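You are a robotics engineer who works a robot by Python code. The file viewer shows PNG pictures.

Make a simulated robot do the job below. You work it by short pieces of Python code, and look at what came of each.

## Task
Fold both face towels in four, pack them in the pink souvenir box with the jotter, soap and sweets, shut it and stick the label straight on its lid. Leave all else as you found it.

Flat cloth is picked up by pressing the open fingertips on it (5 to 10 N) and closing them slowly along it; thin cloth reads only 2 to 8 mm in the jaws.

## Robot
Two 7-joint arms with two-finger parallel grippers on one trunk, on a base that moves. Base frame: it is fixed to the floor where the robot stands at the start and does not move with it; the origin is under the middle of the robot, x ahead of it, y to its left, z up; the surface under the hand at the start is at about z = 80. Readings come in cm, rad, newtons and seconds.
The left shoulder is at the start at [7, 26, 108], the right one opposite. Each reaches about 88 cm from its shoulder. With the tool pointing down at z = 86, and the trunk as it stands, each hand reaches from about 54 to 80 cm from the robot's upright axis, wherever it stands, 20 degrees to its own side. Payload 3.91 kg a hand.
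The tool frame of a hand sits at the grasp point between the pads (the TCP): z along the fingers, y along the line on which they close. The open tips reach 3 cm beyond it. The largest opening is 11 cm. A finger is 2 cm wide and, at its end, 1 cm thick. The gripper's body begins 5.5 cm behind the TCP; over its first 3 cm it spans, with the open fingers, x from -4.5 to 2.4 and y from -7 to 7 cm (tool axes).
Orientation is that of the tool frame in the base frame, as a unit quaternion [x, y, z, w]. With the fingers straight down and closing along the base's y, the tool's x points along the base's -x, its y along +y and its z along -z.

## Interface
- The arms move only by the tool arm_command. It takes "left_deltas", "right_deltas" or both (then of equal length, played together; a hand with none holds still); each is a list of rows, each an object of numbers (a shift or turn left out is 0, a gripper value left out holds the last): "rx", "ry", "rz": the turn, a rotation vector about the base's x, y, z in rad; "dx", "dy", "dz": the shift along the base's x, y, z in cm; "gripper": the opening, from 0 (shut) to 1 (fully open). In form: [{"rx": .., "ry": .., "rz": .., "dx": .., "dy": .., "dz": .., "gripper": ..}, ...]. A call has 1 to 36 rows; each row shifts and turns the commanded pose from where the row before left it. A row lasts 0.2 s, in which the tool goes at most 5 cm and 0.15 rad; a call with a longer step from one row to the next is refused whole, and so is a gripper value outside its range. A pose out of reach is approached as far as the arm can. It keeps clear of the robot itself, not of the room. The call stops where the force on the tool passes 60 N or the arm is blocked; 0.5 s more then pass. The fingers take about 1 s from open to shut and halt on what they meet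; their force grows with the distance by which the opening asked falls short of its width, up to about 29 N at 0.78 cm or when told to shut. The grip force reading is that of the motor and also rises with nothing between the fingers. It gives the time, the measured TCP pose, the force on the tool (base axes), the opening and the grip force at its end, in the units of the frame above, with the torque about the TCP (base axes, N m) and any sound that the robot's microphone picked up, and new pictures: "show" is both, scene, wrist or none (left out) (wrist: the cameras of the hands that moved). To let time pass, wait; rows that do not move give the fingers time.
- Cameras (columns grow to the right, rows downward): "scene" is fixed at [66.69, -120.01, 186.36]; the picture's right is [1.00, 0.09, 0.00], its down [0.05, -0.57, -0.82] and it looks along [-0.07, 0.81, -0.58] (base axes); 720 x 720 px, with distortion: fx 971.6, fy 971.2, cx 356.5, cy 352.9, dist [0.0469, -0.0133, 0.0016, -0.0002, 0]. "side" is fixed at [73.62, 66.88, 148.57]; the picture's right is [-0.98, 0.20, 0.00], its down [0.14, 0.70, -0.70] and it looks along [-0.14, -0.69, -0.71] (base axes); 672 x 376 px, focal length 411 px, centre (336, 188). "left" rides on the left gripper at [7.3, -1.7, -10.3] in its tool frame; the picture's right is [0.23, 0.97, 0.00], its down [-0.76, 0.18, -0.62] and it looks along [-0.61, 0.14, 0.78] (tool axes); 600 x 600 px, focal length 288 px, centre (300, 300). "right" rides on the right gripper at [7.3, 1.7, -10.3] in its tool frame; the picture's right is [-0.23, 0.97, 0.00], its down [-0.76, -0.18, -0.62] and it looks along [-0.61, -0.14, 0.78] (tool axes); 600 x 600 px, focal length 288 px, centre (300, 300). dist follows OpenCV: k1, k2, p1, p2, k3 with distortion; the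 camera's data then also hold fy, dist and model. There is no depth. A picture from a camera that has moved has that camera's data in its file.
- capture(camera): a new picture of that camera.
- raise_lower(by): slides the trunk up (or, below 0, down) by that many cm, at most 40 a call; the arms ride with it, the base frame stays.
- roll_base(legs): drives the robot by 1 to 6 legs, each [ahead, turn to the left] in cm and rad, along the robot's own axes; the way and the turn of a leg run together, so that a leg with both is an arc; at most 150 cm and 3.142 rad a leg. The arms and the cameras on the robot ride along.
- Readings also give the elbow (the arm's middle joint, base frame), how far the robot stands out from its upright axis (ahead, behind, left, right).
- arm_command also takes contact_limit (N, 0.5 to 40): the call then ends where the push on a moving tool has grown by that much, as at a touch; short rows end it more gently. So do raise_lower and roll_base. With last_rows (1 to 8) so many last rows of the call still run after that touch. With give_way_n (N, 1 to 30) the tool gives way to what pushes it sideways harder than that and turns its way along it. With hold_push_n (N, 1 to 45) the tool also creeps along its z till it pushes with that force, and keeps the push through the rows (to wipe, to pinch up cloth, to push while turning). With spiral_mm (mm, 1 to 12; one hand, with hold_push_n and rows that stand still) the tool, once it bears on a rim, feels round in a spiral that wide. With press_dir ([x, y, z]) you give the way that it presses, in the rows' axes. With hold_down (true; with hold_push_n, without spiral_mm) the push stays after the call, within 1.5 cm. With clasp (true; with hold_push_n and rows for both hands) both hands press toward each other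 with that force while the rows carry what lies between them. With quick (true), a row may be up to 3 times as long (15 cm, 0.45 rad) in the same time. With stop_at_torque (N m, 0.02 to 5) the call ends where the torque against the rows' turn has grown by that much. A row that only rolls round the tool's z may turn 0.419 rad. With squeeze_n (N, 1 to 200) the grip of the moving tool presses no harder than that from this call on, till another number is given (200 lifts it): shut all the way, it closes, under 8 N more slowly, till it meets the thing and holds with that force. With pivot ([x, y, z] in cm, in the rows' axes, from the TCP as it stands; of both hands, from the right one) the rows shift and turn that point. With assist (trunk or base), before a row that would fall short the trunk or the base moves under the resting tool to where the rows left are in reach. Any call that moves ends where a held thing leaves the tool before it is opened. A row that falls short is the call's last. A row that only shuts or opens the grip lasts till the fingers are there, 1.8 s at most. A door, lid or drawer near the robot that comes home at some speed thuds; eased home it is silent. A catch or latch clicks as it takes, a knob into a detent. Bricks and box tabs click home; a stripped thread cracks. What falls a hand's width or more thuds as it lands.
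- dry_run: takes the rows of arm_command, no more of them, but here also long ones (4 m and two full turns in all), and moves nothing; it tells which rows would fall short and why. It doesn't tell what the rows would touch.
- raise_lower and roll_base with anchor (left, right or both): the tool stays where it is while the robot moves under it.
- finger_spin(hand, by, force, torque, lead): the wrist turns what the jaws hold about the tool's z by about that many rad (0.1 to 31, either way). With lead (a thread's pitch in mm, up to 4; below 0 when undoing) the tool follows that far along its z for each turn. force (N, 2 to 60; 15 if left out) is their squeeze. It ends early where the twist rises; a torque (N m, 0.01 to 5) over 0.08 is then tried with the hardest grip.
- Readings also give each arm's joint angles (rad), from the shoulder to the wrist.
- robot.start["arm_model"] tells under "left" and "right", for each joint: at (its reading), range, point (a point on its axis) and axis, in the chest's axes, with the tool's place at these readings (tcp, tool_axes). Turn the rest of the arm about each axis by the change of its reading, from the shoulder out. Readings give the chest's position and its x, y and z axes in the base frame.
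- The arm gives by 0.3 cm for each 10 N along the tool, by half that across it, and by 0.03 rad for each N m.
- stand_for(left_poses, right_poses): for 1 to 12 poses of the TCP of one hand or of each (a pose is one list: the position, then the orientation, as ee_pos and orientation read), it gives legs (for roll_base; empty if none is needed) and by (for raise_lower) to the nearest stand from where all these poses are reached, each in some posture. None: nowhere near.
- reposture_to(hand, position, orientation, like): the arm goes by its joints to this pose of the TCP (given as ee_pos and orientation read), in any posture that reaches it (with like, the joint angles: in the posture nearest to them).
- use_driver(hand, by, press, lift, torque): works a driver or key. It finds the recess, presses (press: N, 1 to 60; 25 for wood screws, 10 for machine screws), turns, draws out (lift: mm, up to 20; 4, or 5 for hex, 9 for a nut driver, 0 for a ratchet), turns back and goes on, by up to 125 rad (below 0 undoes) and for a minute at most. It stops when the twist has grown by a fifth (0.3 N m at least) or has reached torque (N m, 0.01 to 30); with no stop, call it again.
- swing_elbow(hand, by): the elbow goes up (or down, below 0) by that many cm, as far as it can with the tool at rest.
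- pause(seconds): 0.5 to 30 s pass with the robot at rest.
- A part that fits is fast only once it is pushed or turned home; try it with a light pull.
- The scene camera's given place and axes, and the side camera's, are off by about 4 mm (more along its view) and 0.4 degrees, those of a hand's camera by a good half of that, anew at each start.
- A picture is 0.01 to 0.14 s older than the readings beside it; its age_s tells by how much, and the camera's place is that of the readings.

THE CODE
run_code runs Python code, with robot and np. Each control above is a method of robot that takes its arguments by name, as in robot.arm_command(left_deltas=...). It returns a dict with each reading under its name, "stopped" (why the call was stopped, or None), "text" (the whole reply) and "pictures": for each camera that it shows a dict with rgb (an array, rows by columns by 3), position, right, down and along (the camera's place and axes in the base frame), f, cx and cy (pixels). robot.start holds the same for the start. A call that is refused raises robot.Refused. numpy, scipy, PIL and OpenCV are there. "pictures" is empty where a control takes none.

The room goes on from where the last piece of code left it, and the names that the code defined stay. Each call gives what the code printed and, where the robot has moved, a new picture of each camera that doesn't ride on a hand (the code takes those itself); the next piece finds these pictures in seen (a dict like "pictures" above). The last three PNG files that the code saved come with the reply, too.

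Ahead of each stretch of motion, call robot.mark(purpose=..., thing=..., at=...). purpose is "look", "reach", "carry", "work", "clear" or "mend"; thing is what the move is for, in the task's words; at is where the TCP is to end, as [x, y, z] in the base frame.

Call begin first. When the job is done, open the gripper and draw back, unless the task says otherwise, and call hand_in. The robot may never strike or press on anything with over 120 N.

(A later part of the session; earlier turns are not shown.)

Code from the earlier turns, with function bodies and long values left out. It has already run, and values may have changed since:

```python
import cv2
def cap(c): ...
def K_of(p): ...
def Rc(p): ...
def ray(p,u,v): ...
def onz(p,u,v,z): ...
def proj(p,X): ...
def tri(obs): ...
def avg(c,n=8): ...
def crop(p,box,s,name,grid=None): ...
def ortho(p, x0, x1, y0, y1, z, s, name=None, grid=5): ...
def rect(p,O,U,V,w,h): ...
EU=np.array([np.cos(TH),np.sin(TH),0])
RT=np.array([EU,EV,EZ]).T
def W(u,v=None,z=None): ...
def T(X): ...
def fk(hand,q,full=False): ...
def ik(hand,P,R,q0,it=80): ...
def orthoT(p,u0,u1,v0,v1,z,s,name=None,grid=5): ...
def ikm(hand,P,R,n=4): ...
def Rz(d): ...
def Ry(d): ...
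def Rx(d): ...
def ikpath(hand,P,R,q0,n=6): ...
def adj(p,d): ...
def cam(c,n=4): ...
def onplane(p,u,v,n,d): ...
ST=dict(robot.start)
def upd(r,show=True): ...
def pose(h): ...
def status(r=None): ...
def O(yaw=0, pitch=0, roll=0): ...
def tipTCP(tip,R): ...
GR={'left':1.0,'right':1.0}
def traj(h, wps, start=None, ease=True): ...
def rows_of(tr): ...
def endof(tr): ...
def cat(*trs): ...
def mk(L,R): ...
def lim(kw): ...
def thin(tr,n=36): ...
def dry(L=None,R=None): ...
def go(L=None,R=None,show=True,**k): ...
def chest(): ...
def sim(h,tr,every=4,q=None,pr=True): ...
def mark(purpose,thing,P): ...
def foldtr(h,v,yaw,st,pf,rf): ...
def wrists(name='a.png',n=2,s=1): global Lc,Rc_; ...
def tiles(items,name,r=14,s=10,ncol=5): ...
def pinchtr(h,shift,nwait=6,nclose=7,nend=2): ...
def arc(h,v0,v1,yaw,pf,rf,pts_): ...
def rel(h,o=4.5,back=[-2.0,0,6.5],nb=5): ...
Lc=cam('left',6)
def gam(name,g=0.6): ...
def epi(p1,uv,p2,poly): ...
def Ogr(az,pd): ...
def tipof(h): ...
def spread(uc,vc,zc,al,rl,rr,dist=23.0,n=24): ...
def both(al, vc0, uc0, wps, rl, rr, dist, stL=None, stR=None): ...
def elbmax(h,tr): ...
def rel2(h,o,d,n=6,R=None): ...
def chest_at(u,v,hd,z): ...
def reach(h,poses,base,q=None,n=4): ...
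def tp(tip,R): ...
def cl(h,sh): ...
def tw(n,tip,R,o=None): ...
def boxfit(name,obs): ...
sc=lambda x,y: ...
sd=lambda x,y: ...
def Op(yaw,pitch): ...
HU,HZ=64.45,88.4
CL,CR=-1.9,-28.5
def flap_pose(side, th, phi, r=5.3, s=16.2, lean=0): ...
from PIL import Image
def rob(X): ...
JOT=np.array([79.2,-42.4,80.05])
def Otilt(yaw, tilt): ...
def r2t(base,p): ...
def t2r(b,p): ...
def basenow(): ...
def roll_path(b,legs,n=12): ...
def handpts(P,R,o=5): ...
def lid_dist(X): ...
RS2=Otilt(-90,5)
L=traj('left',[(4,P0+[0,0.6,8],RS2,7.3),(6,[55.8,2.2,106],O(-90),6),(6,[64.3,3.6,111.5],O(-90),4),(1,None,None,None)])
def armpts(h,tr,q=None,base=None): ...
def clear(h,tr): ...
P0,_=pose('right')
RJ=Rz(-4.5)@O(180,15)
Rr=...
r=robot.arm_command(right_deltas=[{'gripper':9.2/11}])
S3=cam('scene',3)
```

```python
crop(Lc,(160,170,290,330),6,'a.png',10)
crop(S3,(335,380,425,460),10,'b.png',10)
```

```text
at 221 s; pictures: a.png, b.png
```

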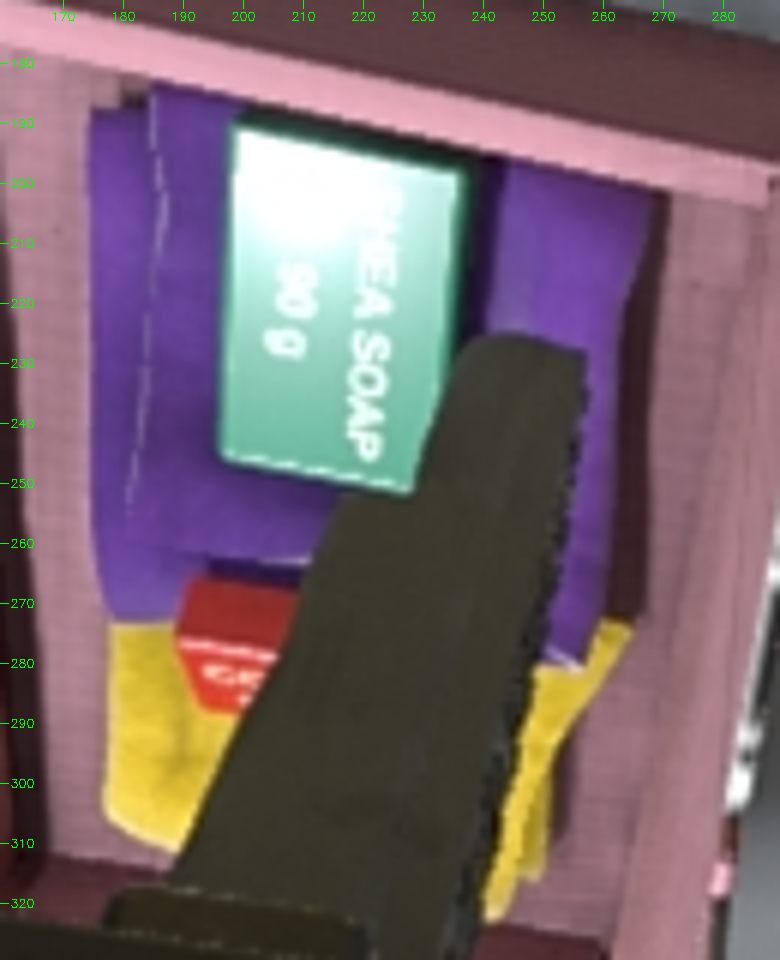

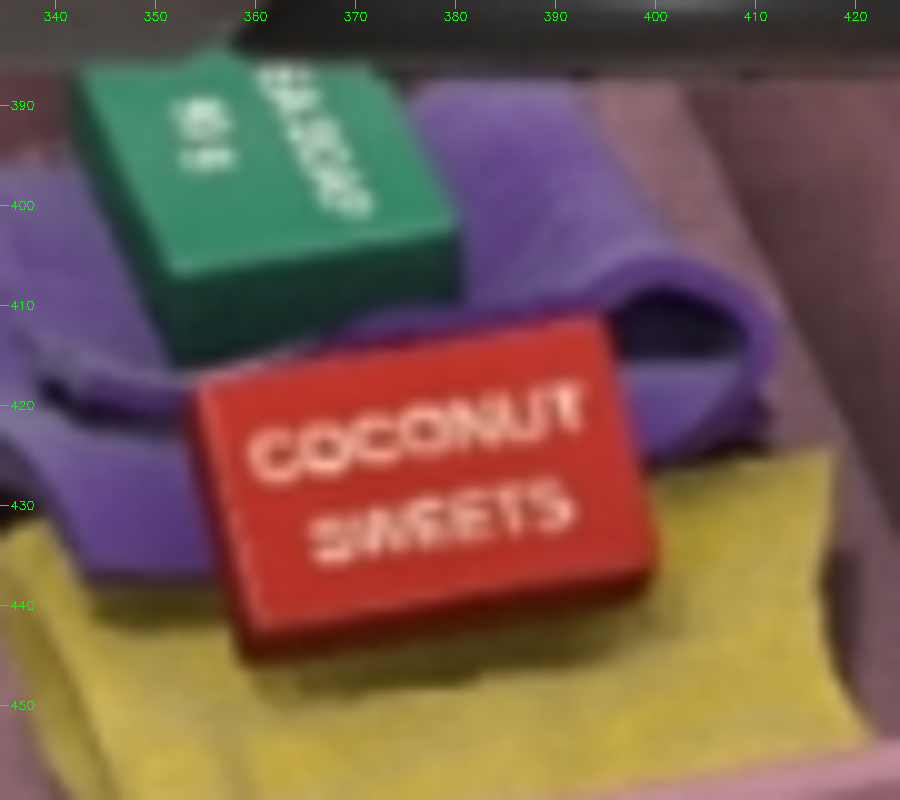

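```python
for nm,a,b in [('sweets top near-left',(188.5,276),(354,417.8)),('sweets top near-right',(192.5,288),(359.8,443)),('soap near-right',(196.3,245.3),(352,407)),('soap far-right',(228,251.5),(380,402))]:
    X,res=tri([(Lc,*a),(S3,*b)]);print(nm,T(X),res)
```

```text
sweets top near-left [ 52.17 -15.58  86.17] [array([-0.2, -0.1]), array([0.2, 0. ])]
sweets top near-right [ 52.14 -19.43  84.01] [array([-0.1, -0.1]), array([ 0.1, -0. ])]
soap near-right [ 52.93 -11.04  84.76] [array([ 0., -0.]), array([ 0., -0.])]
soap far-right [ 57.58 -11.03  84.89] [array([1.2, 0.5]), array([-1.1, -0. ])]
at 221 s; pictures: none, as the robot has not moved
```

```python
JOT=np.array([79.55,-42.6,80.05])
Rr=traj('right',[tw(5,JOT+[0,0,.5],RJ)])
mark('reach','jotter',Rr[0][-1]);go(None,Rr)
r=robot.arm_command(right_deltas=[{'gripper':0.0}],squeeze_n=10);GR['right']=0;upd(r)
RJ2=O(180,15)
Rr=traj('right',[tw(3,JOT+[-1.5,-.8,4],RJ),(5,[65,-47,93.5],RJ,None),(4,[54.5,-41.5,95],RJ2,None),tw(6,[54.3,-23.3,91],RJ2),tw(4,[55,-22.5,86.5],RJ2)])
print(lim(mk(None,Rr)));clear('right',Rr)
def objpts(P,R,R0,half):
    c=P+3*R[:,2];A=R@R0.T
    return c+np.array([[x,y,z] for x in(-half[0],0,half[0]) for y in(-half[1],half[1]) for z in(-.5,.7)])@A.T
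def box_dist(X):
    return np.linalg.norm(X-np.clip(X,[45.3,-30.1,80],[64.65,-.4,88.4]),axis=1).min()
print(np.array([[lid_dist(objpts(P,R,RJ2,(5.25,3.7))),box_dist(objpts(P,R,RJ2,(5.25,3.7)))] for P,R in zip(Rr[0],Rr[1])]).T.round(1))
```

```text
t 222.3 stopped: None
  > right joints allow a turn about the tool's z of: [4.014, -2.443]
left [ 64.28   3.66 111.47] z [-0.    0.01 -1.  ] x [0.   1.   0.01] F [-0.13 -0.06  0.  ] open 3.97 grip 0.0 elbow [ 44.96  18.27 141.5 ] q [ 2.07  0.27 -2.1   1.4  -1.28  0.53  1.07]
right [ 78.78 -42.48  83.42] z [ 0.26 -0.02 -0.97] x [ 0.96 -0.08  0.26] F [ 0.   0.  -0.2] open 10.1 grip 0.1 elbow [ 49.12 -43.69 117.1 ] q [ 1.41  0.13 -2.24  0.5  -0.83  0.33 -0.83]
base [  4.67 -15.49] 0.6 chest z 125.1 out [80.0, 28.0, 42.0, 36.0]
t 224.7 stopped: None
  > right joints allow a turn about the tool's z of: [4.014, -2.443]
left [ 64.28   3.67 111.47] z [-0.    0.01 -1.  ] x [0.   1.   0.01] F [-0.32  0.    0.3 ] open 3.97 grip 0.1 elbow [ 44.96  18.27 141.5 ] q [ 2.07  0.27 -2.1   1.4  -1.28  0.53  1.07]
right [ 78.79 -42.46  83.47] z [ 0.26 -0.02 -0.97] x [ 0.96 -0.08  0.26] F [ 0.09 -0.03  0.2 ] open 7.46 grip 8.2 elbow [ 49.12 -43.69 117.1 ] q [ 1.41  0.13 -2.24  0.49 -0.83  0.34 -0.84]
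base [  4.67 -15.49] 0.6 chest z 125.1 out [80.0, 28.0, 42.0, 36.0]
{'right_deltas': (22, np.float64(4.02), np.float64(0.023))}
 hand [7.5 7.3 7.  6.6 5.9 5.2 3.3 3.3 4.1 3.6 4.9 4.2 3.6 3.4 3.6 3.5 3.6 3.7 3.8 3.6 3.4 3.2 3.1]
 arm [ 6.5  7.3  8.7  9.2  9.4  9.6  9.9 10.3 11.  11.8 12.9 14.1 14.5 14.  14.  14.1 14.1 14.2 14.2 14.1 13.9 13.6 13.5] e 0.0003809893769289514
[[10.2 10.1  9.6  9.   8.1  6.8  6.1  6.6  7.4  6.9  5.6  4.4  4.1  4.   4.3  4.5  4.6  4.7  4.7  4.6  4.4  4.1  4. ]
 [13.  12.9 12.7 12.5 12.1 11.8 11.9 12.6 13.  12.6 11.5 10.   8.3  6.   3.4  2.9  2.7  2.4  2.1  1.2  0.   0.   0. ]]
at 225 s; pictures: scene, side
```

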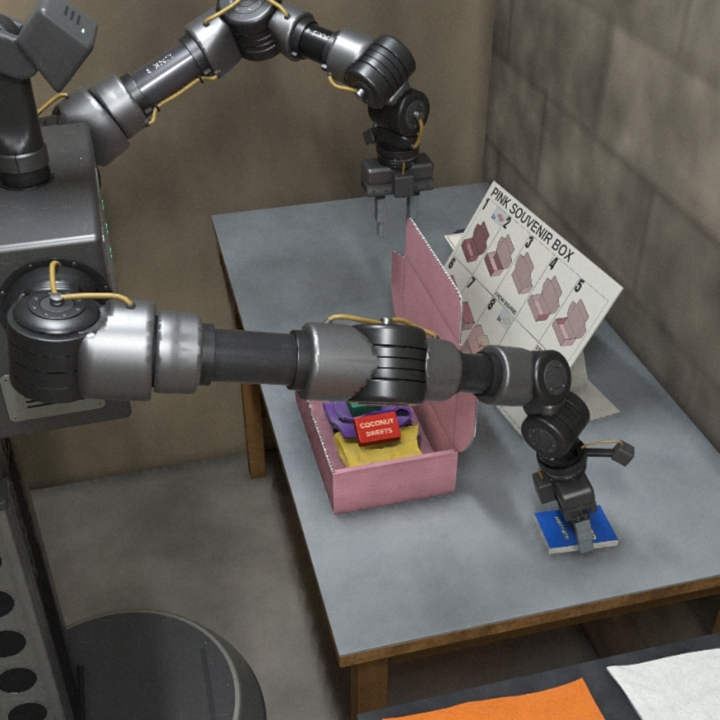

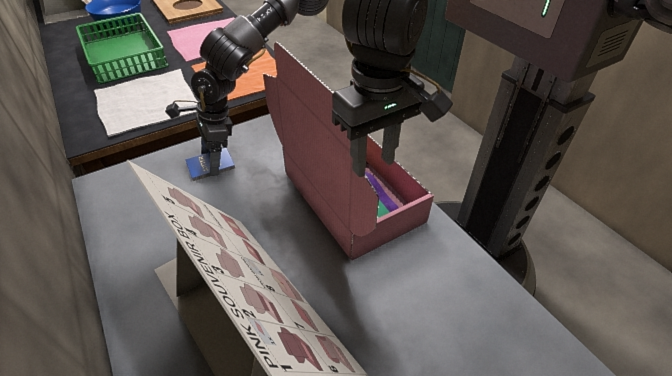

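```python
mark('carry','jotter',tipTCP([55,-22.5,84],RJ2))
go(None,Rr,show=False)
Rr=traj('right',[tw(8,[55,-22.5,82.6],RJ2)],ease=False)
go(None,Rr,contact_limit=2.5)
wrists('a.png',2)
```

```text
t 231.1 stopped: stopped in row 6 (right hand): the force on the tool changed by as much as was asked; the commanded pose now lies on the row's line, as far along as the tool got
  > right joints allow a turn about the tool's z of: [2.967, -3.316]
  > stopped in row 6 (right hand): the force on the tool changed by as much as was asked; the commanded pose now lies on the row's line, as far along as the tool got
left [ 64.28   3.68 111.45] z [-0.    0.01 -1.  ] x [0.   1.   0.01] F [-0.34  0.23  0.1 ] open 3.97 grip 0.0 elbow [ 45.01  18.36 141.5 ] q [ 2.06  0.27 -2.1   1.41 -1.28  0.53  1.07]
right [ 54.13 -22.52  87.66] z [ 0.26  0.   -0.97] x [ 0.97 -0.    0.26] F [-0.19 -0.25  1.4 ] open 7.46 grip 7.7 elbow [ 49.95 -43.45 123.9 ] q [ 1.57  0.13 -2.02  1.81 -1.15 -0.37  0.1 ]
base [  4.67 -15.49] 0.6 chest z 125.28 out [65.0, 28.0, 42.0, 35.0]
at 231 s; pictures: scene, side, a.png
```

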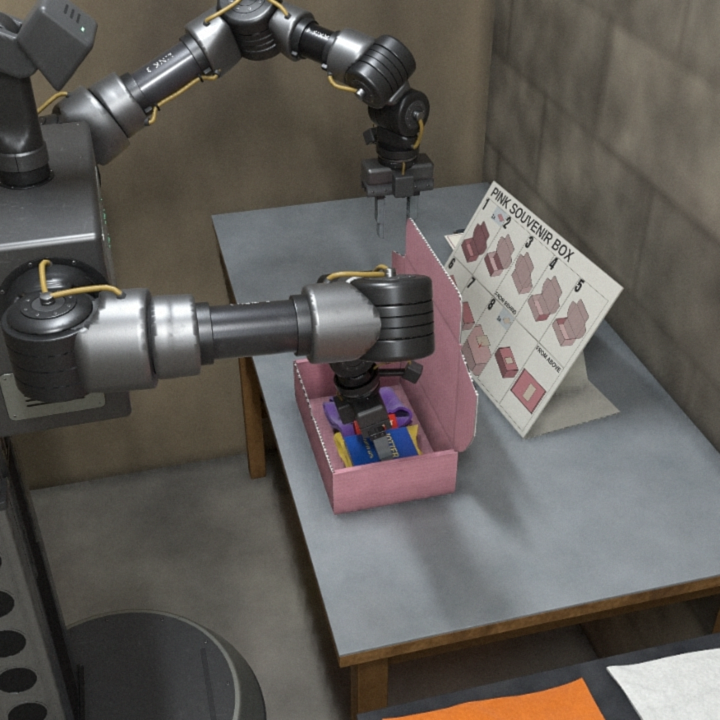

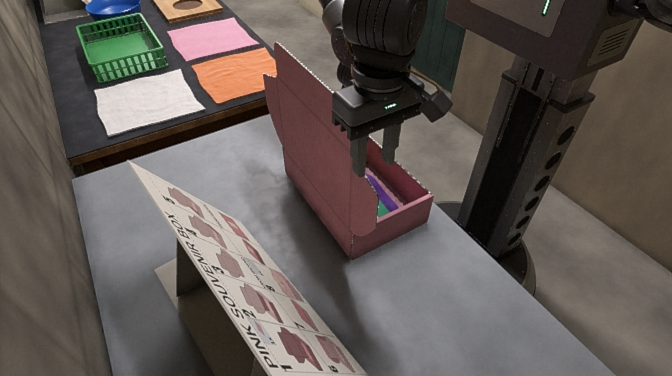

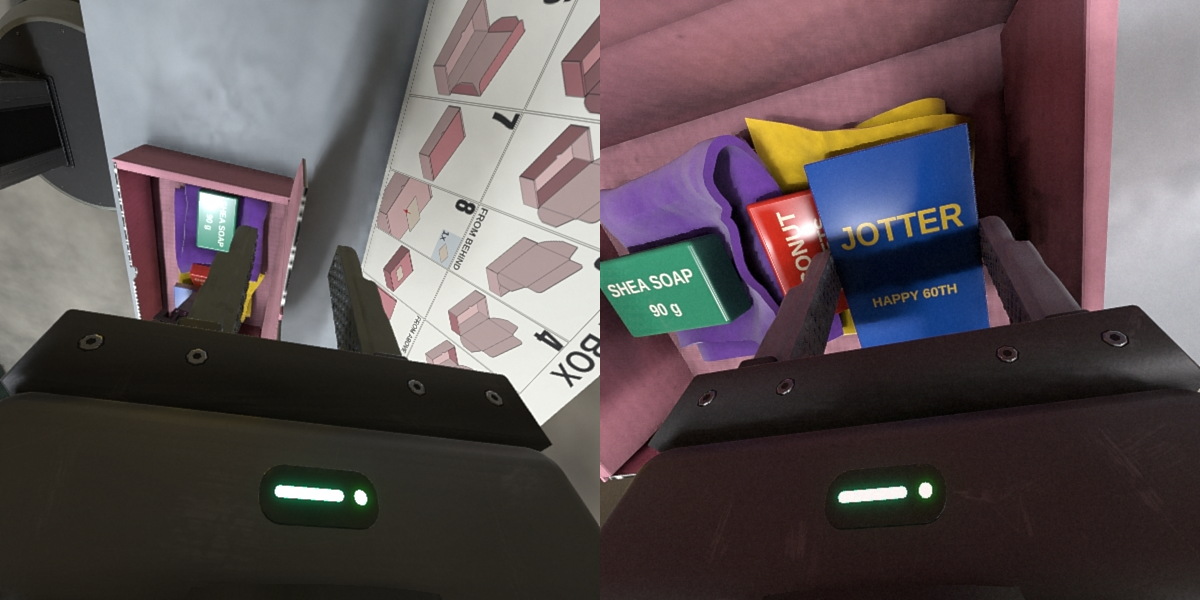

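```python
P0,_=pose('right')
mark('clear','jotter',P0)
r=robot.arm_command(right_deltas=[{'gripper':8.4/11}]);GR['right']=8.4/11;upd(r,False);print(ST['right_opening'])
Rr=traj('right',[(4,P0+[-1,0,7],O(176,14),8.4),(7,[54,-31,106.5],O(125,6),6),(7,[64.3,-34.0,111.5],O(90),4)])
print(lim(mk(None,Rr)));clear('right',Rr)
for cz in (125,130,135,140):
  for u0 in (-4,-7,-10):
    base=(u0,-15.5,0.6,cz);s=f'cz{cz} u{u0} '
    o=reach('left',[flap_pose('left',0,0)],base);s+=f'start:{o[-1][0]:.3f}/{o[-1][2][3]:.2f} '
    for th in (120,130):
        o=reach('left',[flap_pose('left',t,0) for t in np.linspace(0,th,4)],base);s+=f'th{th}:{o[-1][0]:.3f}/{o[-1][2][6]:.2f} '
    for ph in (20,30,40):
        o=reach('left',[flap_pose('left',t,0) for t in np.linspace(0,93,4)]+[flap_pose('left',93,ph)],base);s+=f'ph{ph}:{o[-1][0]:.3f}/{o[-1][2][6]:.2f} '
    print(s)
```

```text
8.35
{'right_deltas': (18, np.float64(2.48), np.float64(0.145))}
 hand [3.1 3.2 3.4 3.7 3.7 3.3 2.8 2.5 2.3 4.2 4.4 3.8 3.3 2.9 0.5 1.7 1.6 2.8 3.5]
 arm [13.6 13.7 14.  14.3 14.4 14.2 13.9 13.5 13.1 12.8 12.8 12.9 12.7 12.  11.3 10.9 11.  11.3 11.5] e 0.0008269344392470478
cz125 u-4 start:0.000/0.77 th120:0.002/2.97 th130:0.054/2.97 ph20:0.016/2.97 ph30:0.097/2.97 ph40:0.133/2.97 
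cz125 u-7 start:0.056/0.75 th120:0.000/2.76 th130:0.000/2.90 ph20:0.000/2.91 ph30:0.033/2.97 ph40:0.074/2.97 
cz125 u-10 start:0.182/0.42 th120:0.022/2.97 th130:0.048/2.97 ph20:0.000/2.77 ph30:0.000/2.93 ph40:0.013/2.97 
cz130 u-4 start:0.000/0.77 th120:0.000/2.95 th130:0.043/2.97 ph20:0.001/2.97 ph30:0.055/2.97 ph40:0.075/2.97 
cz130 u-7 start:0.037/0.30 th120:0.012/2.59 th130:0.000/2.80 ph20:0.361/1.97 ph30:0.527/2.06 ph40:0.651/2.18 
cz130 u-10 start:0.141/0.73 th120:0.016/2.97 th130:0.046/2.97 ph20:0.291/1.84 ph30:0.454/2.19 ph40:0.583/2.15 
cz135 u-4 start:0.000/0.73 th120:0.000/2.88 th130:0.016/2.97 ph20:0.000/2.91 ph30:0.001/2.97 ph40:0.005/2.97 
cz135 u-7 start:0.053/0.37 th120:0.000/2.58 th130:0.000/2.88 ph20:0.354/1.86 ph30:0.504/2.09 ph40:0.624/2.16 
cz135 u-10 start:0.143/0.69 th120:0.022/2.97 th130:0.056/2.97 ph20:0.285/1.95 ph30:0.440/2.07 ph40:0.553/2.20 
cz140 u-4 start:0.000/0.64 th120:0.000/2.80 th130:0.000/2.91 ph20:0.000/2.82 ph30:0.000/2.90 ph40:0.001/2.88 
cz140 u-7 start:0.072/0.28 th120:0.000/2.73 th130:0.004/2.97 ph20:0.341/1.89 ph30:0.492/2.01 ph40:0.577/2.42 
cz140 u-10 start:0.179/0.53 th120:0.039/2.97 th130:0.077/2.97 ph20:0.000/2.68 ph30:0.000/2.77 ph40:0.001/2.75
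at 232 s; pictures: scene, side
```

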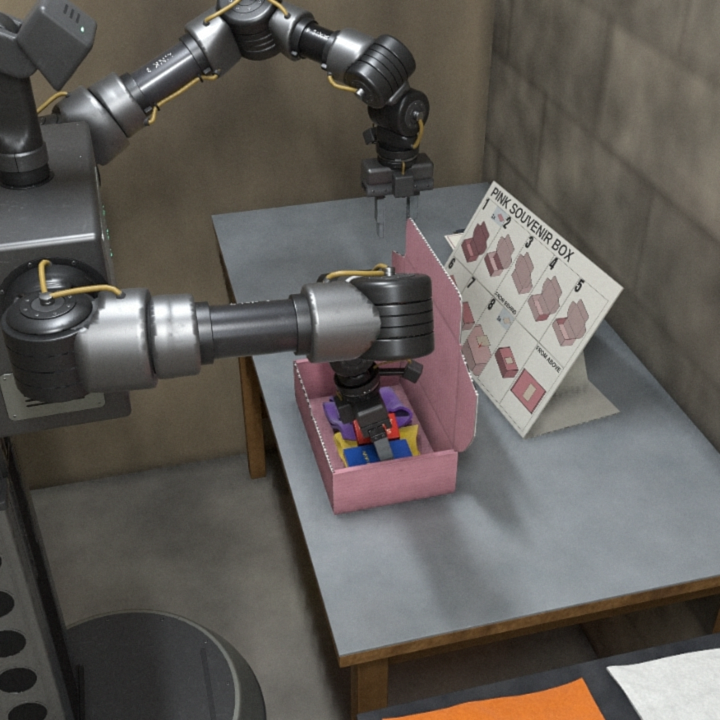

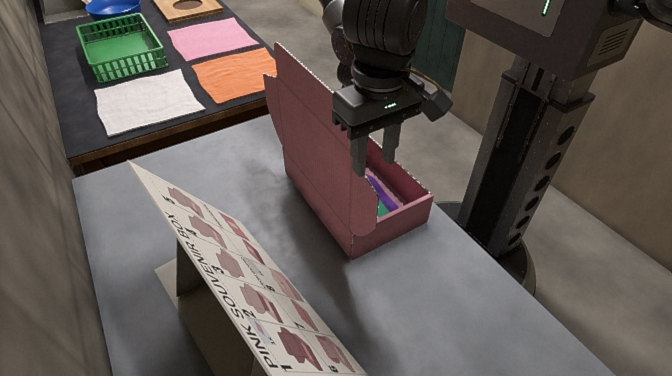

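```python
mark('clear','jotter',P0+[0,0,14])
upd(robot.raise_lower(by=14,anchor='left'))
Rr=traj('right',[(7,[54.3,-32,108.5],O(128,6),6),(7,[64.3,-34.0,111.5],O(90),4)])
print(lim(mk(None,Rr)));clear('right',Rr)
```

```text
t 234.6 stopped: None
left [ 64.32   3.67 111.36] z [-0.    0.01 -1.  ] x [0.   1.   0.01] F [-0.28  0.1  -0.1 ] open 3.97 grip 0.0 elbow [ 47.88  18.73 146.7 ] q [ 1.82  0.28 -2.14  1.42 -1.11  0.31  1.13]
right [ 54.21 -22.5  101.55] z [ 0.26 -0.   -0.97] x [ 0.97 -0.    0.26] F [ 0.38 -0.13 -0.3 ] open 8.36 grip 0.0 elbow [ 49.95 -43.13 137.9 ] q [ 1.57  0.13 -2.03  1.8  -1.16 -0.36  0.1 ]
base [  4.67 -15.49] 0.6 chest z 139.2 out [65.0, 28.0, 42.0, 35.0]
{'right_deltas': (14, np.float64(2.33), np.float64(0.153))}
 hand [3.  2.6 2.1 1.9 2.5 4.8 4.1 3.7 3.5 3.1 1.2 2.2 1.8 2.8 3.5]
 arm [13.5 13.3 13.1 12.9 12.9 13.  13.4 13.8 13.6 12.9 12.  11.4 11.3 11.4 11.5] e 0.0009898287782842254
at 235 s; pictures: scene, side
```

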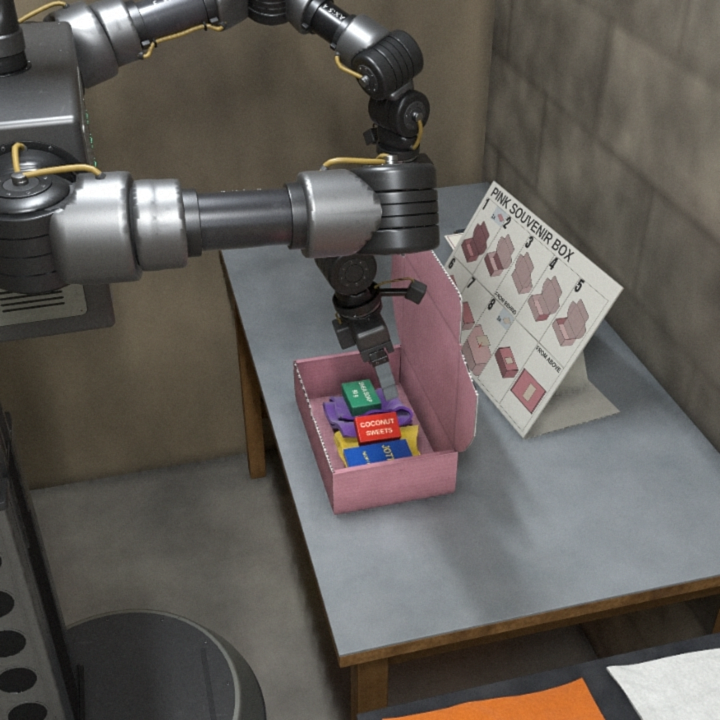

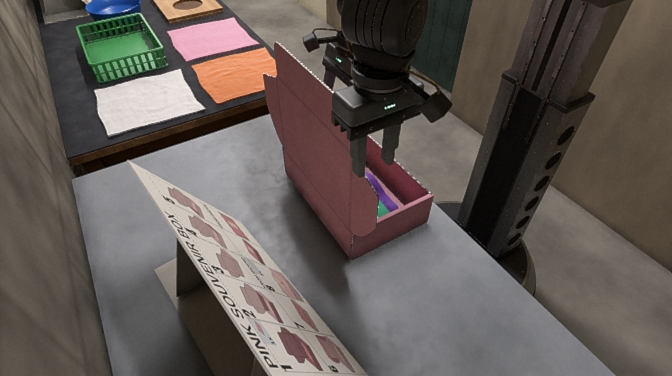

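```python
mark('reach','lid flaps of the box',pose('right')[0])
upd(robot.roll_base(legs=[[-8.4,0]],anchor='both'))
Rr=traj('right',[(8,[54.3,-32.5,109.3],O(125,6),6),(7,[64.3,-34.0,111.5],O(90),4)])
print(lim(mk(None,Rr)));clear('right',Rr)
mark('reach','lid flaps of the box',Rr[0][-1])
go(None,Rr)
wrists('a.png',3)
L5,R5=Lc,Rc_
```

```text
t 237.2 stopped: None
left [ 64.42   3.54 111.44] z [-0.    0.01 -1.  ] x [0.   1.   0.01] F [-0.16  0.16  0.1 ] open 3.97 grip 0.1 elbow [ 41.05  10.42 143.6 ] q [ 1.74  0.05 -2.31  0.83 -1.12  0.6   0.84]
right [ 54.29 -22.63 101.55] z [ 0.26 -0.   -0.97] x [ 0.97 -0.    0.26] F [0.13 0.06 0.  ] open 8.36 grip 0.0 elbow [ 41.61 -42.75 137.7 ] q [ 1.57  0.11 -2.02  1.47 -1.07 -0.22 -0.19]
base [ -3.47 -15.59] 0.4 chest z 139.19 out [74.0, 28.0, 34.0, 35.0]
{'right_deltas': (15, np.float64(2.21), np.float64(0.14))}
 hand [2.9 2.6 2.1 1.9 2.4 4.2 4.4 3.9 4.  4.1 3.1 1.6 2.4 1.9 2.8 3.5]
 arm [13.4 13.3 13.1 13.  12.9 13.1 13.4 14.  14.4 14.1 13.3 12.4 11.7 11.4 11.4 11.5] e 0.0009213715750448904
t 240.5 stopped: None
  > right joints allow a turn about the tool's z of: [2.443, -4.014]
left [ 64.38   3.56 111.48] z [-0.    0.01 -1.  ] x [0.   1.   0.01] F [-0.28  0.1   0.3 ] open 3.97 grip 0.1 elbow [ 41.05  10.42 143.6 ] q [ 1.74  0.05 -2.31  0.83 -1.12  0.6   0.84]
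right [ 64.31 -33.94 111.46] z [-0.  0. -1.] x [ 0. -1. -0.] F [0. 0. 0.] open 4.16 grip 0.1 elbow [ 41.53 -41.77 142.  ] q [ 1.69  0.08 -2.1   0.76 -1.28  0.45  0.71]
base [ -3.46 -15.58] 0.4 chest z 139.2 out [74.0, 28.0, 34.0, 35.0]
at 241 s; pictures: scene, side, a.png
```

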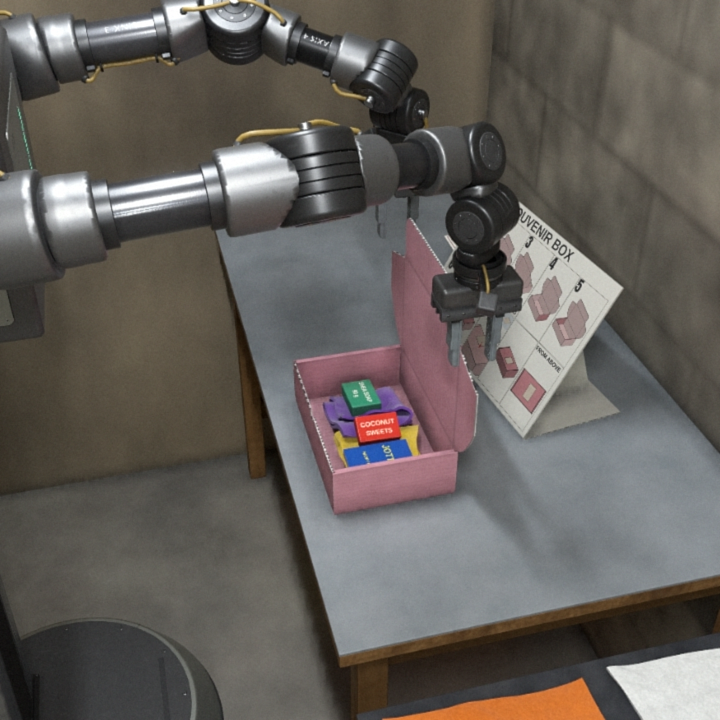

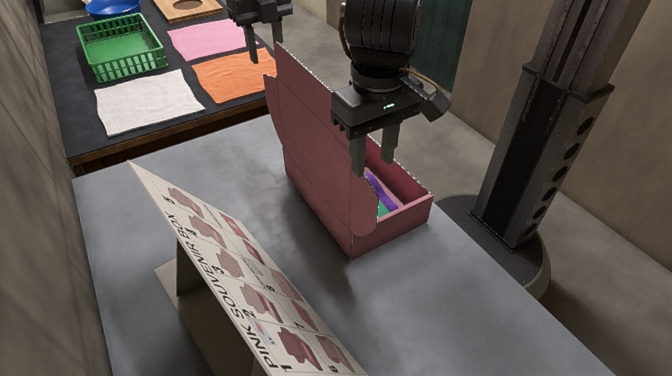

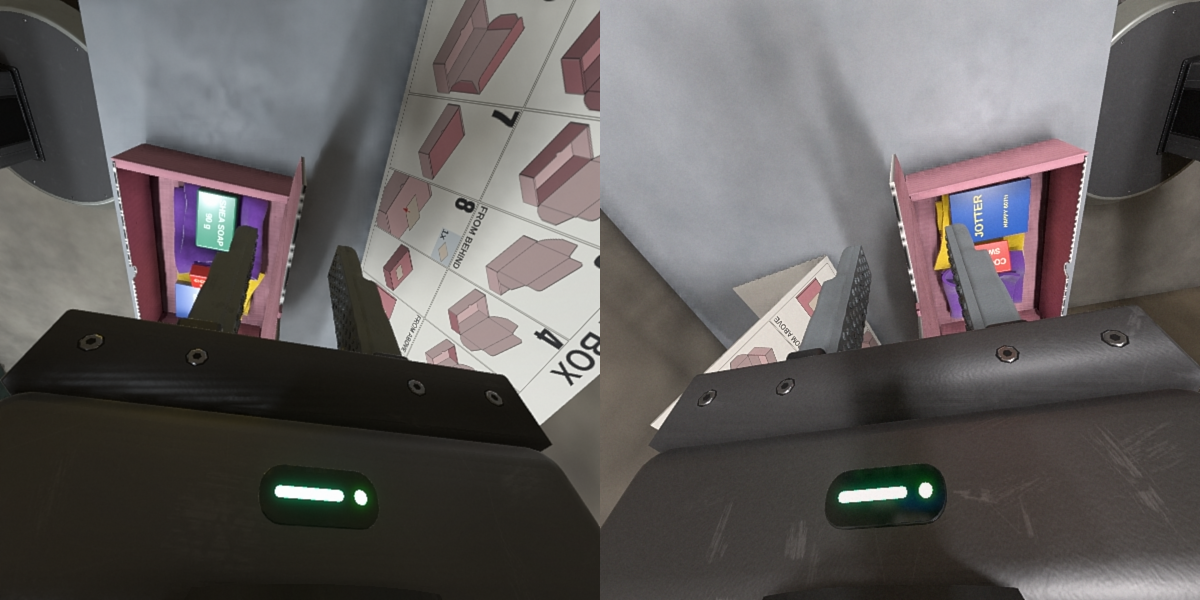

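```python
def lidpt(v,s,r,phi):
    # s along the lid from the hinge, r inward off the lid plane
    return np.array([HU,0,HZ])+Ry(-phi)@np.array([-r,v,s])
def model(phi=0,thL=0,thR=0,psi=0,off=(0,0,0)):
    segs=[]
    def poly(P): segs.extend(zip(P[:-1],P[1:]))
    poly([[45.3,-30.1,88.4],[45.3,-.4,88.4],[64.65,-.4,88.4],[64.65,-30.1,88.4],[45.3,-30.1,88.4]])
    for u,v in[(45.3,-30.1),(45.3,-.4),(64.65,-.4),(64.65,-30.1)]: poly([[u,v,80.05],[u,v,88.4]])
    poly([lidpt(CL,0,0,phi),lidpt(CL,18.65,0,phi),lidpt(CR,18.65,0,phi),lidpt(CR,0,0,phi)])
    for sg,cv,th in[(1,CL,thL),(-1,CR,thR)]:
        o=[(0,17.3),(7.6,15.6),(7.6,8.1)]+[(7.6*np.cos(a),8.1-7.6*np.sin(a)) for a in np.linspace(0,np.pi/2,6)]
        poly([lidpt(cv+sg*r*np.cos(np.radians(th)),s,r*np.sin(np.radians(th)),phi) for r,s in o])
    c,s_=np.cos(np.radians(psi)),np.sin(np.radians(psi))
    poly([lidpt(v,18.65+d*c,d*s_,phi) for v,d in[(CL,0),(CL,7.85),(CR,7.85),(CR,0)]])
    return np.array(segs,float)+off
def overlay(p,box,s,segs,g=0.8):
    a=np.array(Image.fromarray(p['rgb']).crop(box).resize((int((box[2]-box[0])*s),int((box[3]-box[1])*s)),Image.BICUBIC))
    a=np.clip((a/255.)**g*255,0,255).astype(np.uint8)
    for A,B in segs:
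        uv=proj(p,W(np.linspace(A,B,8)))
        if (uv<-5000).any(): continue
        uv=((uv-box[:2]+.5)*s-.5)
        cv2.polylines(a,[np.round(uv*8).astype(np.int32)],False,(0,255,0),1,cv2.LINE_AA,3)
    return a
M=model()
a=np.hstack([overlay(L5,(100,130,330,350),3,M),overlay(R5,(270,130,500,350),3,M)]);Image.fromarray(a).save('a.png')
S4=cam('scene',3);D4=cam('side',3)
Image.fromarray(overlay(S4,(280,200,500,520),3.5,M)).save('b.png');Image.fromarray(overlay(D4,(250,30,450,270),4.5,M)).save('c.png')
```

```text
at 241 s; pictures: a.png, b.png, c.png
```

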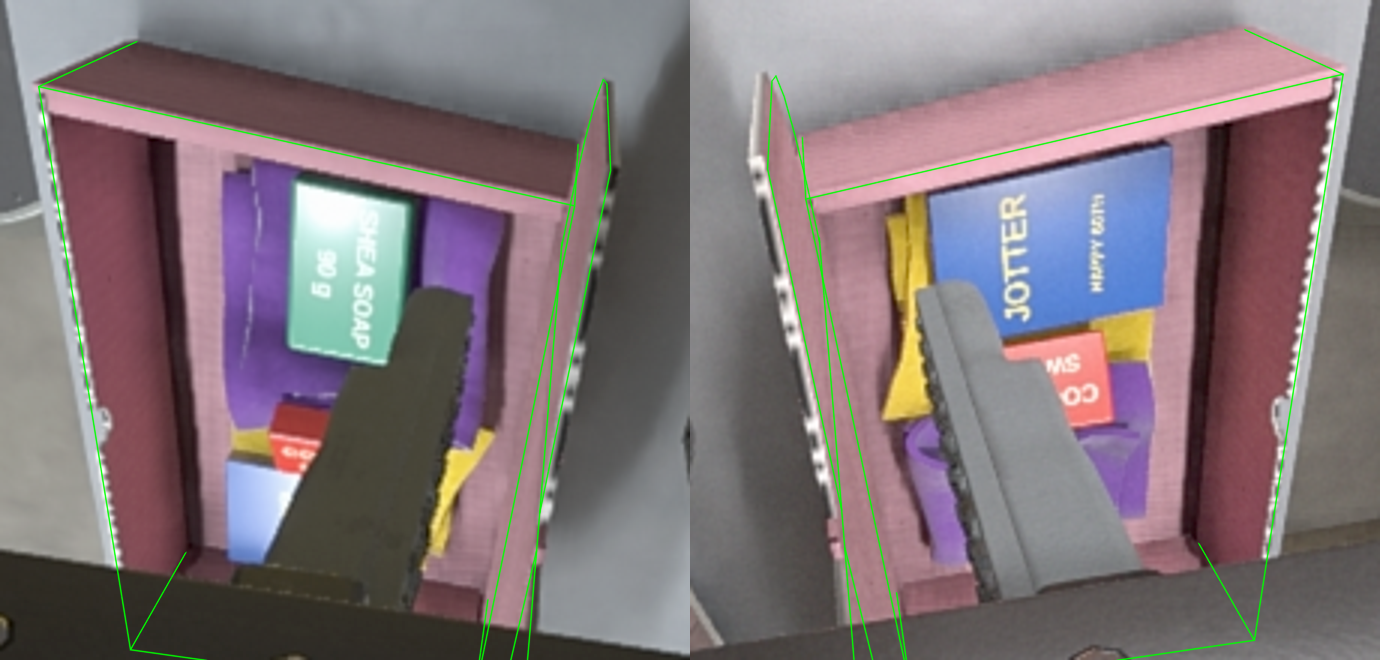

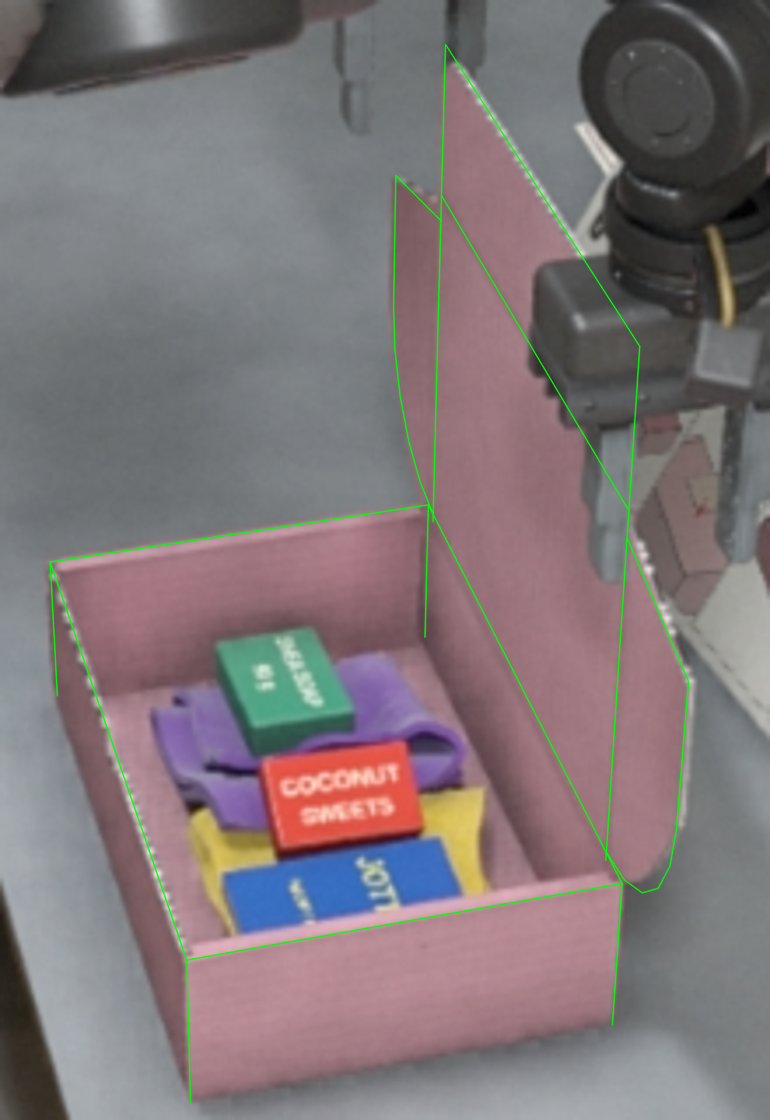

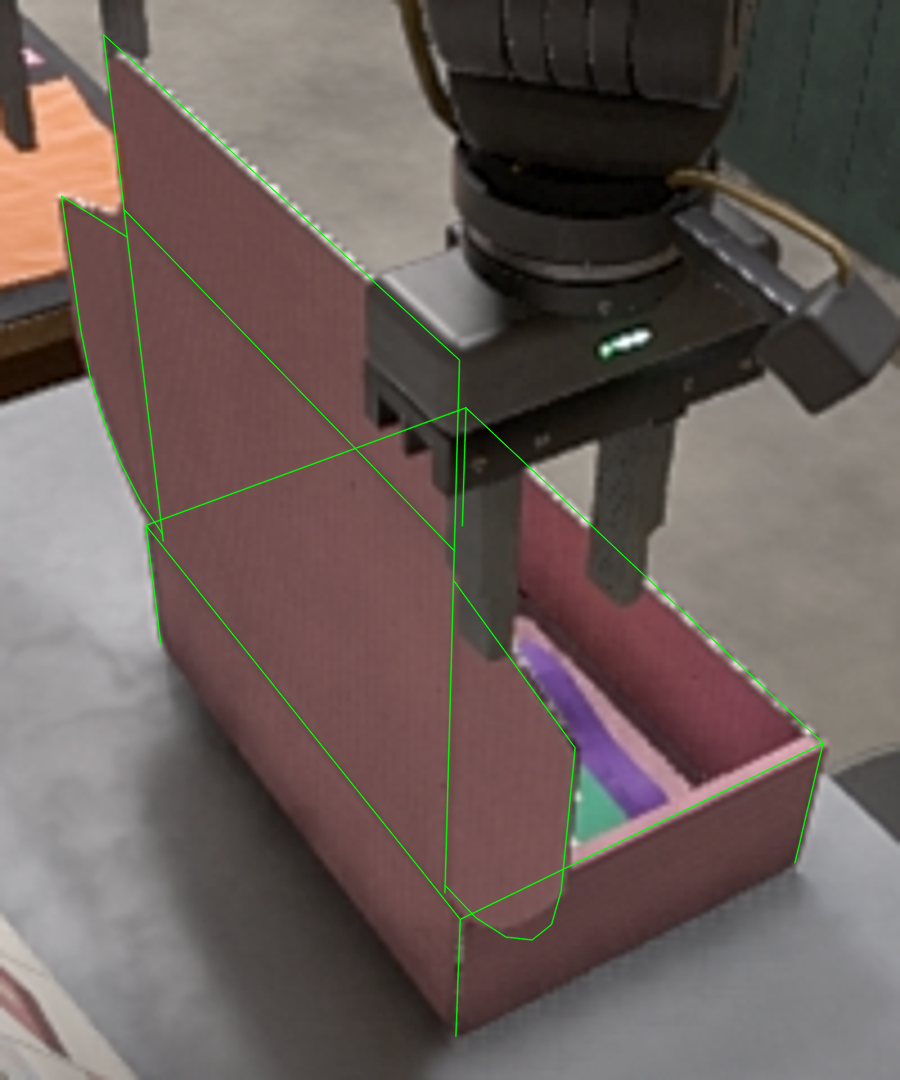

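```python
pts=[(465,922),(485,927),(505,925),(545,905),(565,870),(573,820),(577,750)]
print(np.array([T(onplane(D4,250+x/4.5-.5,30+y/4.5-.5,EU,64.65)) for x,y in pts])[:,1:]-[CL,HZ])
DU={'left':0.05,'right':0.15}
def fp(side,th,phi,r=6.2,s=15.9):
    P,R=flap_pose(side,th,phi,r,s);return P+Ry(-phi)@np.array([DU[side],0,0]),R
def smooth(n): t=np.linspace(0,1,n+1);return 0.5*t+0.5*(1-np.cos(np.pi*t))/2
def fromposes(ps,o): return np.array([p[0] for p in ps]),np.array([p[1] for p in ps]),np.broadcast_to(np.array(o,float),(len(ps),)).copy()
La=traj('left',[(6,*fp('left',0,0),2.6)]);Ra=traj('right',[(6,*fp('right',0,0),2.6)])
Lb=fromposes([fp('left',t,0) for t in 115*smooth(20)],0.1);Rb=fromposes([fp('right',t,0) for t in 115*smooth(20)],0.1)
Lc2=fromposes([fp('left',95,p) for p in np.linspace(0,55,12)],0.1);Rc2=fromposes([fp('right',95,p) for p in np.linspace(0,55,12)],0.1)
Lm=fromposes([fp('left',t,0) for t in np.linspace(115,95,4)],0.1);Rm=fromposes([fp('right',t,0) for t in np.linspace(115,95,4)],0.1)
sim('left',cat(La,Lb,Lm,Lc2),4);sim('right',cat(Ra,Rb,Rm,Rc2),4)
dry(cat(La,Lb,Lm,Lc2),cat(Ra,Rb,Rm,Rc2));print(lim(mk(Lb,Rb)));print([k for k in ST])
```

```text
[[ 1.86  0.22]
 [ 3.28  1.44]
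 [ 4.62  3.02]
 [ 7.    6.8 ]
 [ 7.95  9.78]
 [ 8.11 12.6 ]
 [ 7.96 15.93]]
0 [ 64.38   3.56 111.48] e0.000 [ 1.74  0.05 -2.31  0.83 -1.12  0.6   0.84] elb [ 41.06  10.45 143.59] j5 [ 61.15   0.5  136.86]
4 [ 64.47   4.11 106.16] e0.000 [ 1.64  0.05 -2.33  0.76 -1.05  0.57  0.84] elb [ 41.31  10.26 139.77] j5 [ 61.36   1.27 131.68]
8 [ 63.73   4.25 104.3 ] e0.000 [ 1.61  0.07 -2.27  0.79 -1.06  0.5   0.95] elb [ 41.3   11.15 138.57] j5 [ 61.01   1.76 130.12]
12 [ 61.48   3.52 104.3 ] e0.000 [ 1.6   0.15 -2.09  0.94 -1.16  0.31  1.35] elb [ 41.16  13.84 138.58] j5 [ 59.7    1.93 130.67]
16 [ 59.27   1.43 104.3 ] e0.000 [ 1.56  0.19 -1.92  1.05 -1.25  0.16  1.88] elb [ 41.01  14.96 137.6 ] j5 [ 58.3    0.64 130.95]
20 [ 58.32  -1.46 104.3 ] e0.001 [ 1.51  0.16 -1.81  1.04 -1.33  0.07  2.4 ] elb [ 41.07  13.63 136.3 ] j5 [ 57.88  -1.8  131.03]
24 [ 58.6  -3.8 104.3] e0.001 [ 1.49  0.09 -1.74  0.95 -1.38  0.03  2.74] elb [ 41.12  11.22 135.43] j5 [ 58.4   -3.96 131.04]
28 [ 58.43  -3.15 104.3 ] e0.000 [ 1.49  0.11 -1.76  0.99 -1.37  0.04  2.65] elb [ 41.12  12.   135.65] j5 [ 58.18  -3.36 131.04]
32 [ 54.42  -2.44 102.17] e0.000 [ 1.44  0.3  -1.75  1.53 -1.25 -0.36  2.85] elb [ 39.95  18.93 133.74] j5 [ 50.09  -1.43 128.19]
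36 [50.31 -2.44 97.91] e0.000 [ 1.24  0.36 -1.77  1.8  -1.17 -0.97  2.97] elb [ 37.59  21.31 126.9 ] j5 [ 41.96  -0.82 120.61]
40 [47.91 -2.44 92.5 ] e0.001 [ 1.28  0.22 -2.37  1.79 -0.39 -1.4   2.82] elb [ 38.52  16.88 126.42] j5 [ 35.26   0.6  109.92]
0 [ 64.31 -33.94 111.46] e0.000 [ 1.69  0.08 -2.1   0.75 -1.28  0.45  0.71] elb [ 41.59 -41.75 141.98] j5 [ 62.1  -31.43 137.42]
4 [ 64.52 -34.5  106.16] e0.000 [ 1.59  0.06 -2.14  0.67 -1.21  0.45  0.7 ] elb [ 41.67 -41.03 138.25] j5 [ 62.38 -31.96 132.14]
8 [ 63.83 -34.65 104.3 ] e0.000 [ 1.55  0.09 -2.08  0.7  -1.21  0.37  0.82] elb [ 41.62 -41.95 137.02] j5 [ 62.05 -32.53 130.53]
12 [ 61.58 -33.92 104.3 ] e0.000 [ 1.53  0.17 -1.89  0.88 -1.29  0.18  1.25] elb [ 41.45 -44.99 136.73] j5 [ 60.66 -32.93 130.92]
16 [ 59.37 -31.83 104.3 ] e0.000 [ 1.49  0.2  -1.74  1.   -1.37  0.03  1.82] elb [ 41.25 -46.02 135.57] j5 [ 59.19 -31.67 131.04]
20 [ 58.42 -28.94 104.3 ] e0.000 [ 1.45  0.16 -1.64  1.   -1.43 -0.05  2.34] elb [ 41.27 -44.47 134.4 ] j5 [ 58.73 -29.23 131.03]
24 [ 58.7 -26.6 104.3] e0.000 [ 1.45  0.1  -1.63  0.92 -1.44 -0.05  2.72] elb [ 41.37 -41.94 134.31] j5 [ 59.   -26.89 131.03]
28 [ 58.53 -27.25 104.3 ] e0.000 [ 1.46  0.12 -1.66  0.96 -1.42 -0.03  2.63] elb [ 41.39 -42.76 134.62] j5 [ 58.72 -27.42 131.04]
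32 [ 54.51 -27.96 102.2 ] e0.000 [ 1.39  0.3  -1.66  1.51 -1.32 -0.41  2.84] elb [ 40.14 -49.73 132.21] j5 [ 50.51 -29.13 128.15]
36 [ 50.39 -27.96  97.97] e0.000 [ 1.18  0.37 -1.66  1.79 -1.25 -1.01  2.96] elb [ 37.3  -52.15 124.99] j5 [ 42.3  -29.72 120.53]
40 [ 47.97 -27.96  92.58] e0.001 [ 1.26  0.24 -2.33  1.8  -0.41 -1.41  2.81] elb [ 38.64 -48.03 125.77] j5 [ 35.4  -31.12 109.9 ]
{'left_deltas': (40, np.float64(1.74), np.float64(0.129)), 'right_deltas': (40, np.float64(1.73), np.float64(0.129))}
every row is in reach
{'left_deltas': (20, np.float64(0.8), np.float64(0.129)), 'right_deltas': (20, np.float64(0.8), np.float64(0.129))}
['stopped', 'text', 'time_s', 'left_ee_pos', 'left_orientation', 'left_contact_force', 'left_wrist_torque', 'left_opening', 'left_grip_force', 'left_joint angles', 'left_elbow', 'right_ee_pos', 'right_orientation', 'right_contact_force', 'right_wrist_torque', 'right_opening', 'right_grip_force', 'right_joint angles', 'right_elbow', 'trunk travel left (down, up)', 'robot x, y, heading', 'stands out', 'chest position', 'chest axes', 'pictures', 'arm_model', "left joints allow a turn about the tool's z of", "right joints allow a turn about the tool's z of", 'left_mean force', 'right_mean force', 'cut short', 'stopped in row 8 (left hand)', 'stopped in row 7 (right hand)', 'stopped in row 6 (right hand)']
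at 241 s; pictures: scene, side
```

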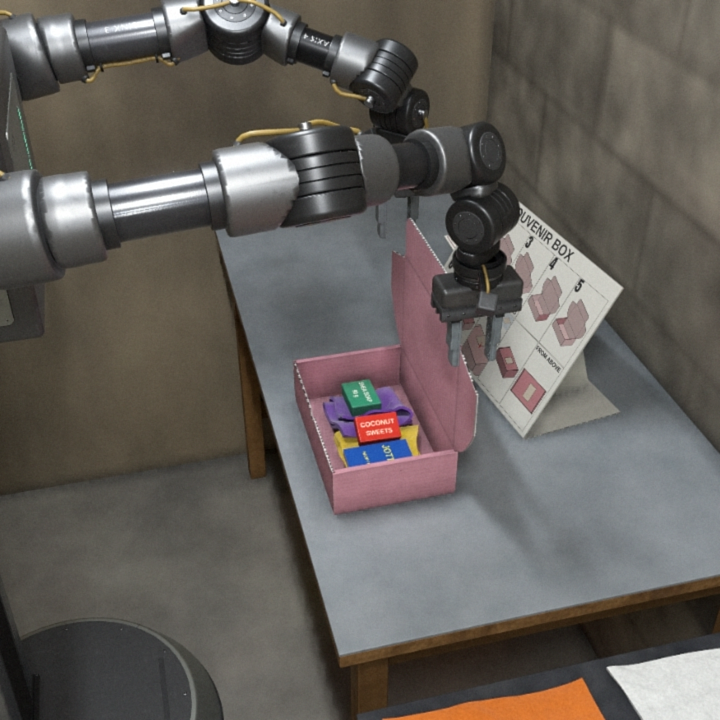

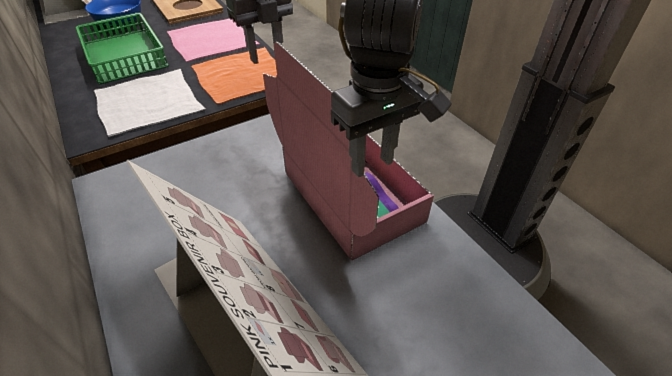

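```python
mark('reach','side flaps of the lid',La[0][-1])
go(La,Ra,show=False)
def FT():
    for h in('left','right'): print(h,'F',T(ST[h+'_contact_force']).round(2),'Tq',T(ST[h+'_wrist_torque']).round(3),'open',ST[h+'_opening'],'grip',ST[h+'_grip_force'])
FT()
r=robot.arm_command(left_deltas=[{'gripper':0.01}],right_deltas=[{'gripper':0.01}],squeeze_n=10);GR['left']=GR['right']=0.01;upd(r);FT()
wrists('a.png',2)
```

```text
left F [0.03 0.09 0.1 ] Tq [-0.01  0.   -0.01] open 2.77 grip 0.1
right F [0.16 0.16 0.  ] Tq [-0.02  0.02  0.01] open 2.56 grip 0.0
t 244.5 stopped: None
  > left joints allow a turn about the tool's z of: [4.014, -2.618]
  > right joints allow a turn about the tool's z of: [2.618, -4.014]
left [ 64.53   4.31 104.28] z [ 0.  0. -1.] x [0. 1. 0.] F [-0.83  1.88  0.5 ] open 0.28 grip 9.8 elbow [ 41.3    9.91 137.8 ] q [ 1.59  0.04 -2.29  0.69 -1.08  0.54  0.78]
right [ 64.55 -34.8  104.34] z [ 0. -0. -1.] x [ 0. -1.  0.] F [ 0.19 -2.19  0.1 ] open 0.28 grip 9.3 elbow [ 41.57 -40.73 136.9 ] q [ 1.55  0.05 -2.15  0.64 -1.19  0.44  0.68]
base [ -3.46 -15.58] 0.4 chest z 139.18 out [74.0, 28.0, 34.0, 34.0]
left F [-0.83  1.88  0.5 ] Tq [-0.03 -0.03 -0.02] open 0.28 grip 9.8
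right F [ 0.19 -2.19  0.1 ] Tq [-0.04  0.06  0.01] open 0.28 grip 9.3
at 245 s; pictures: scene, side, a.png
```

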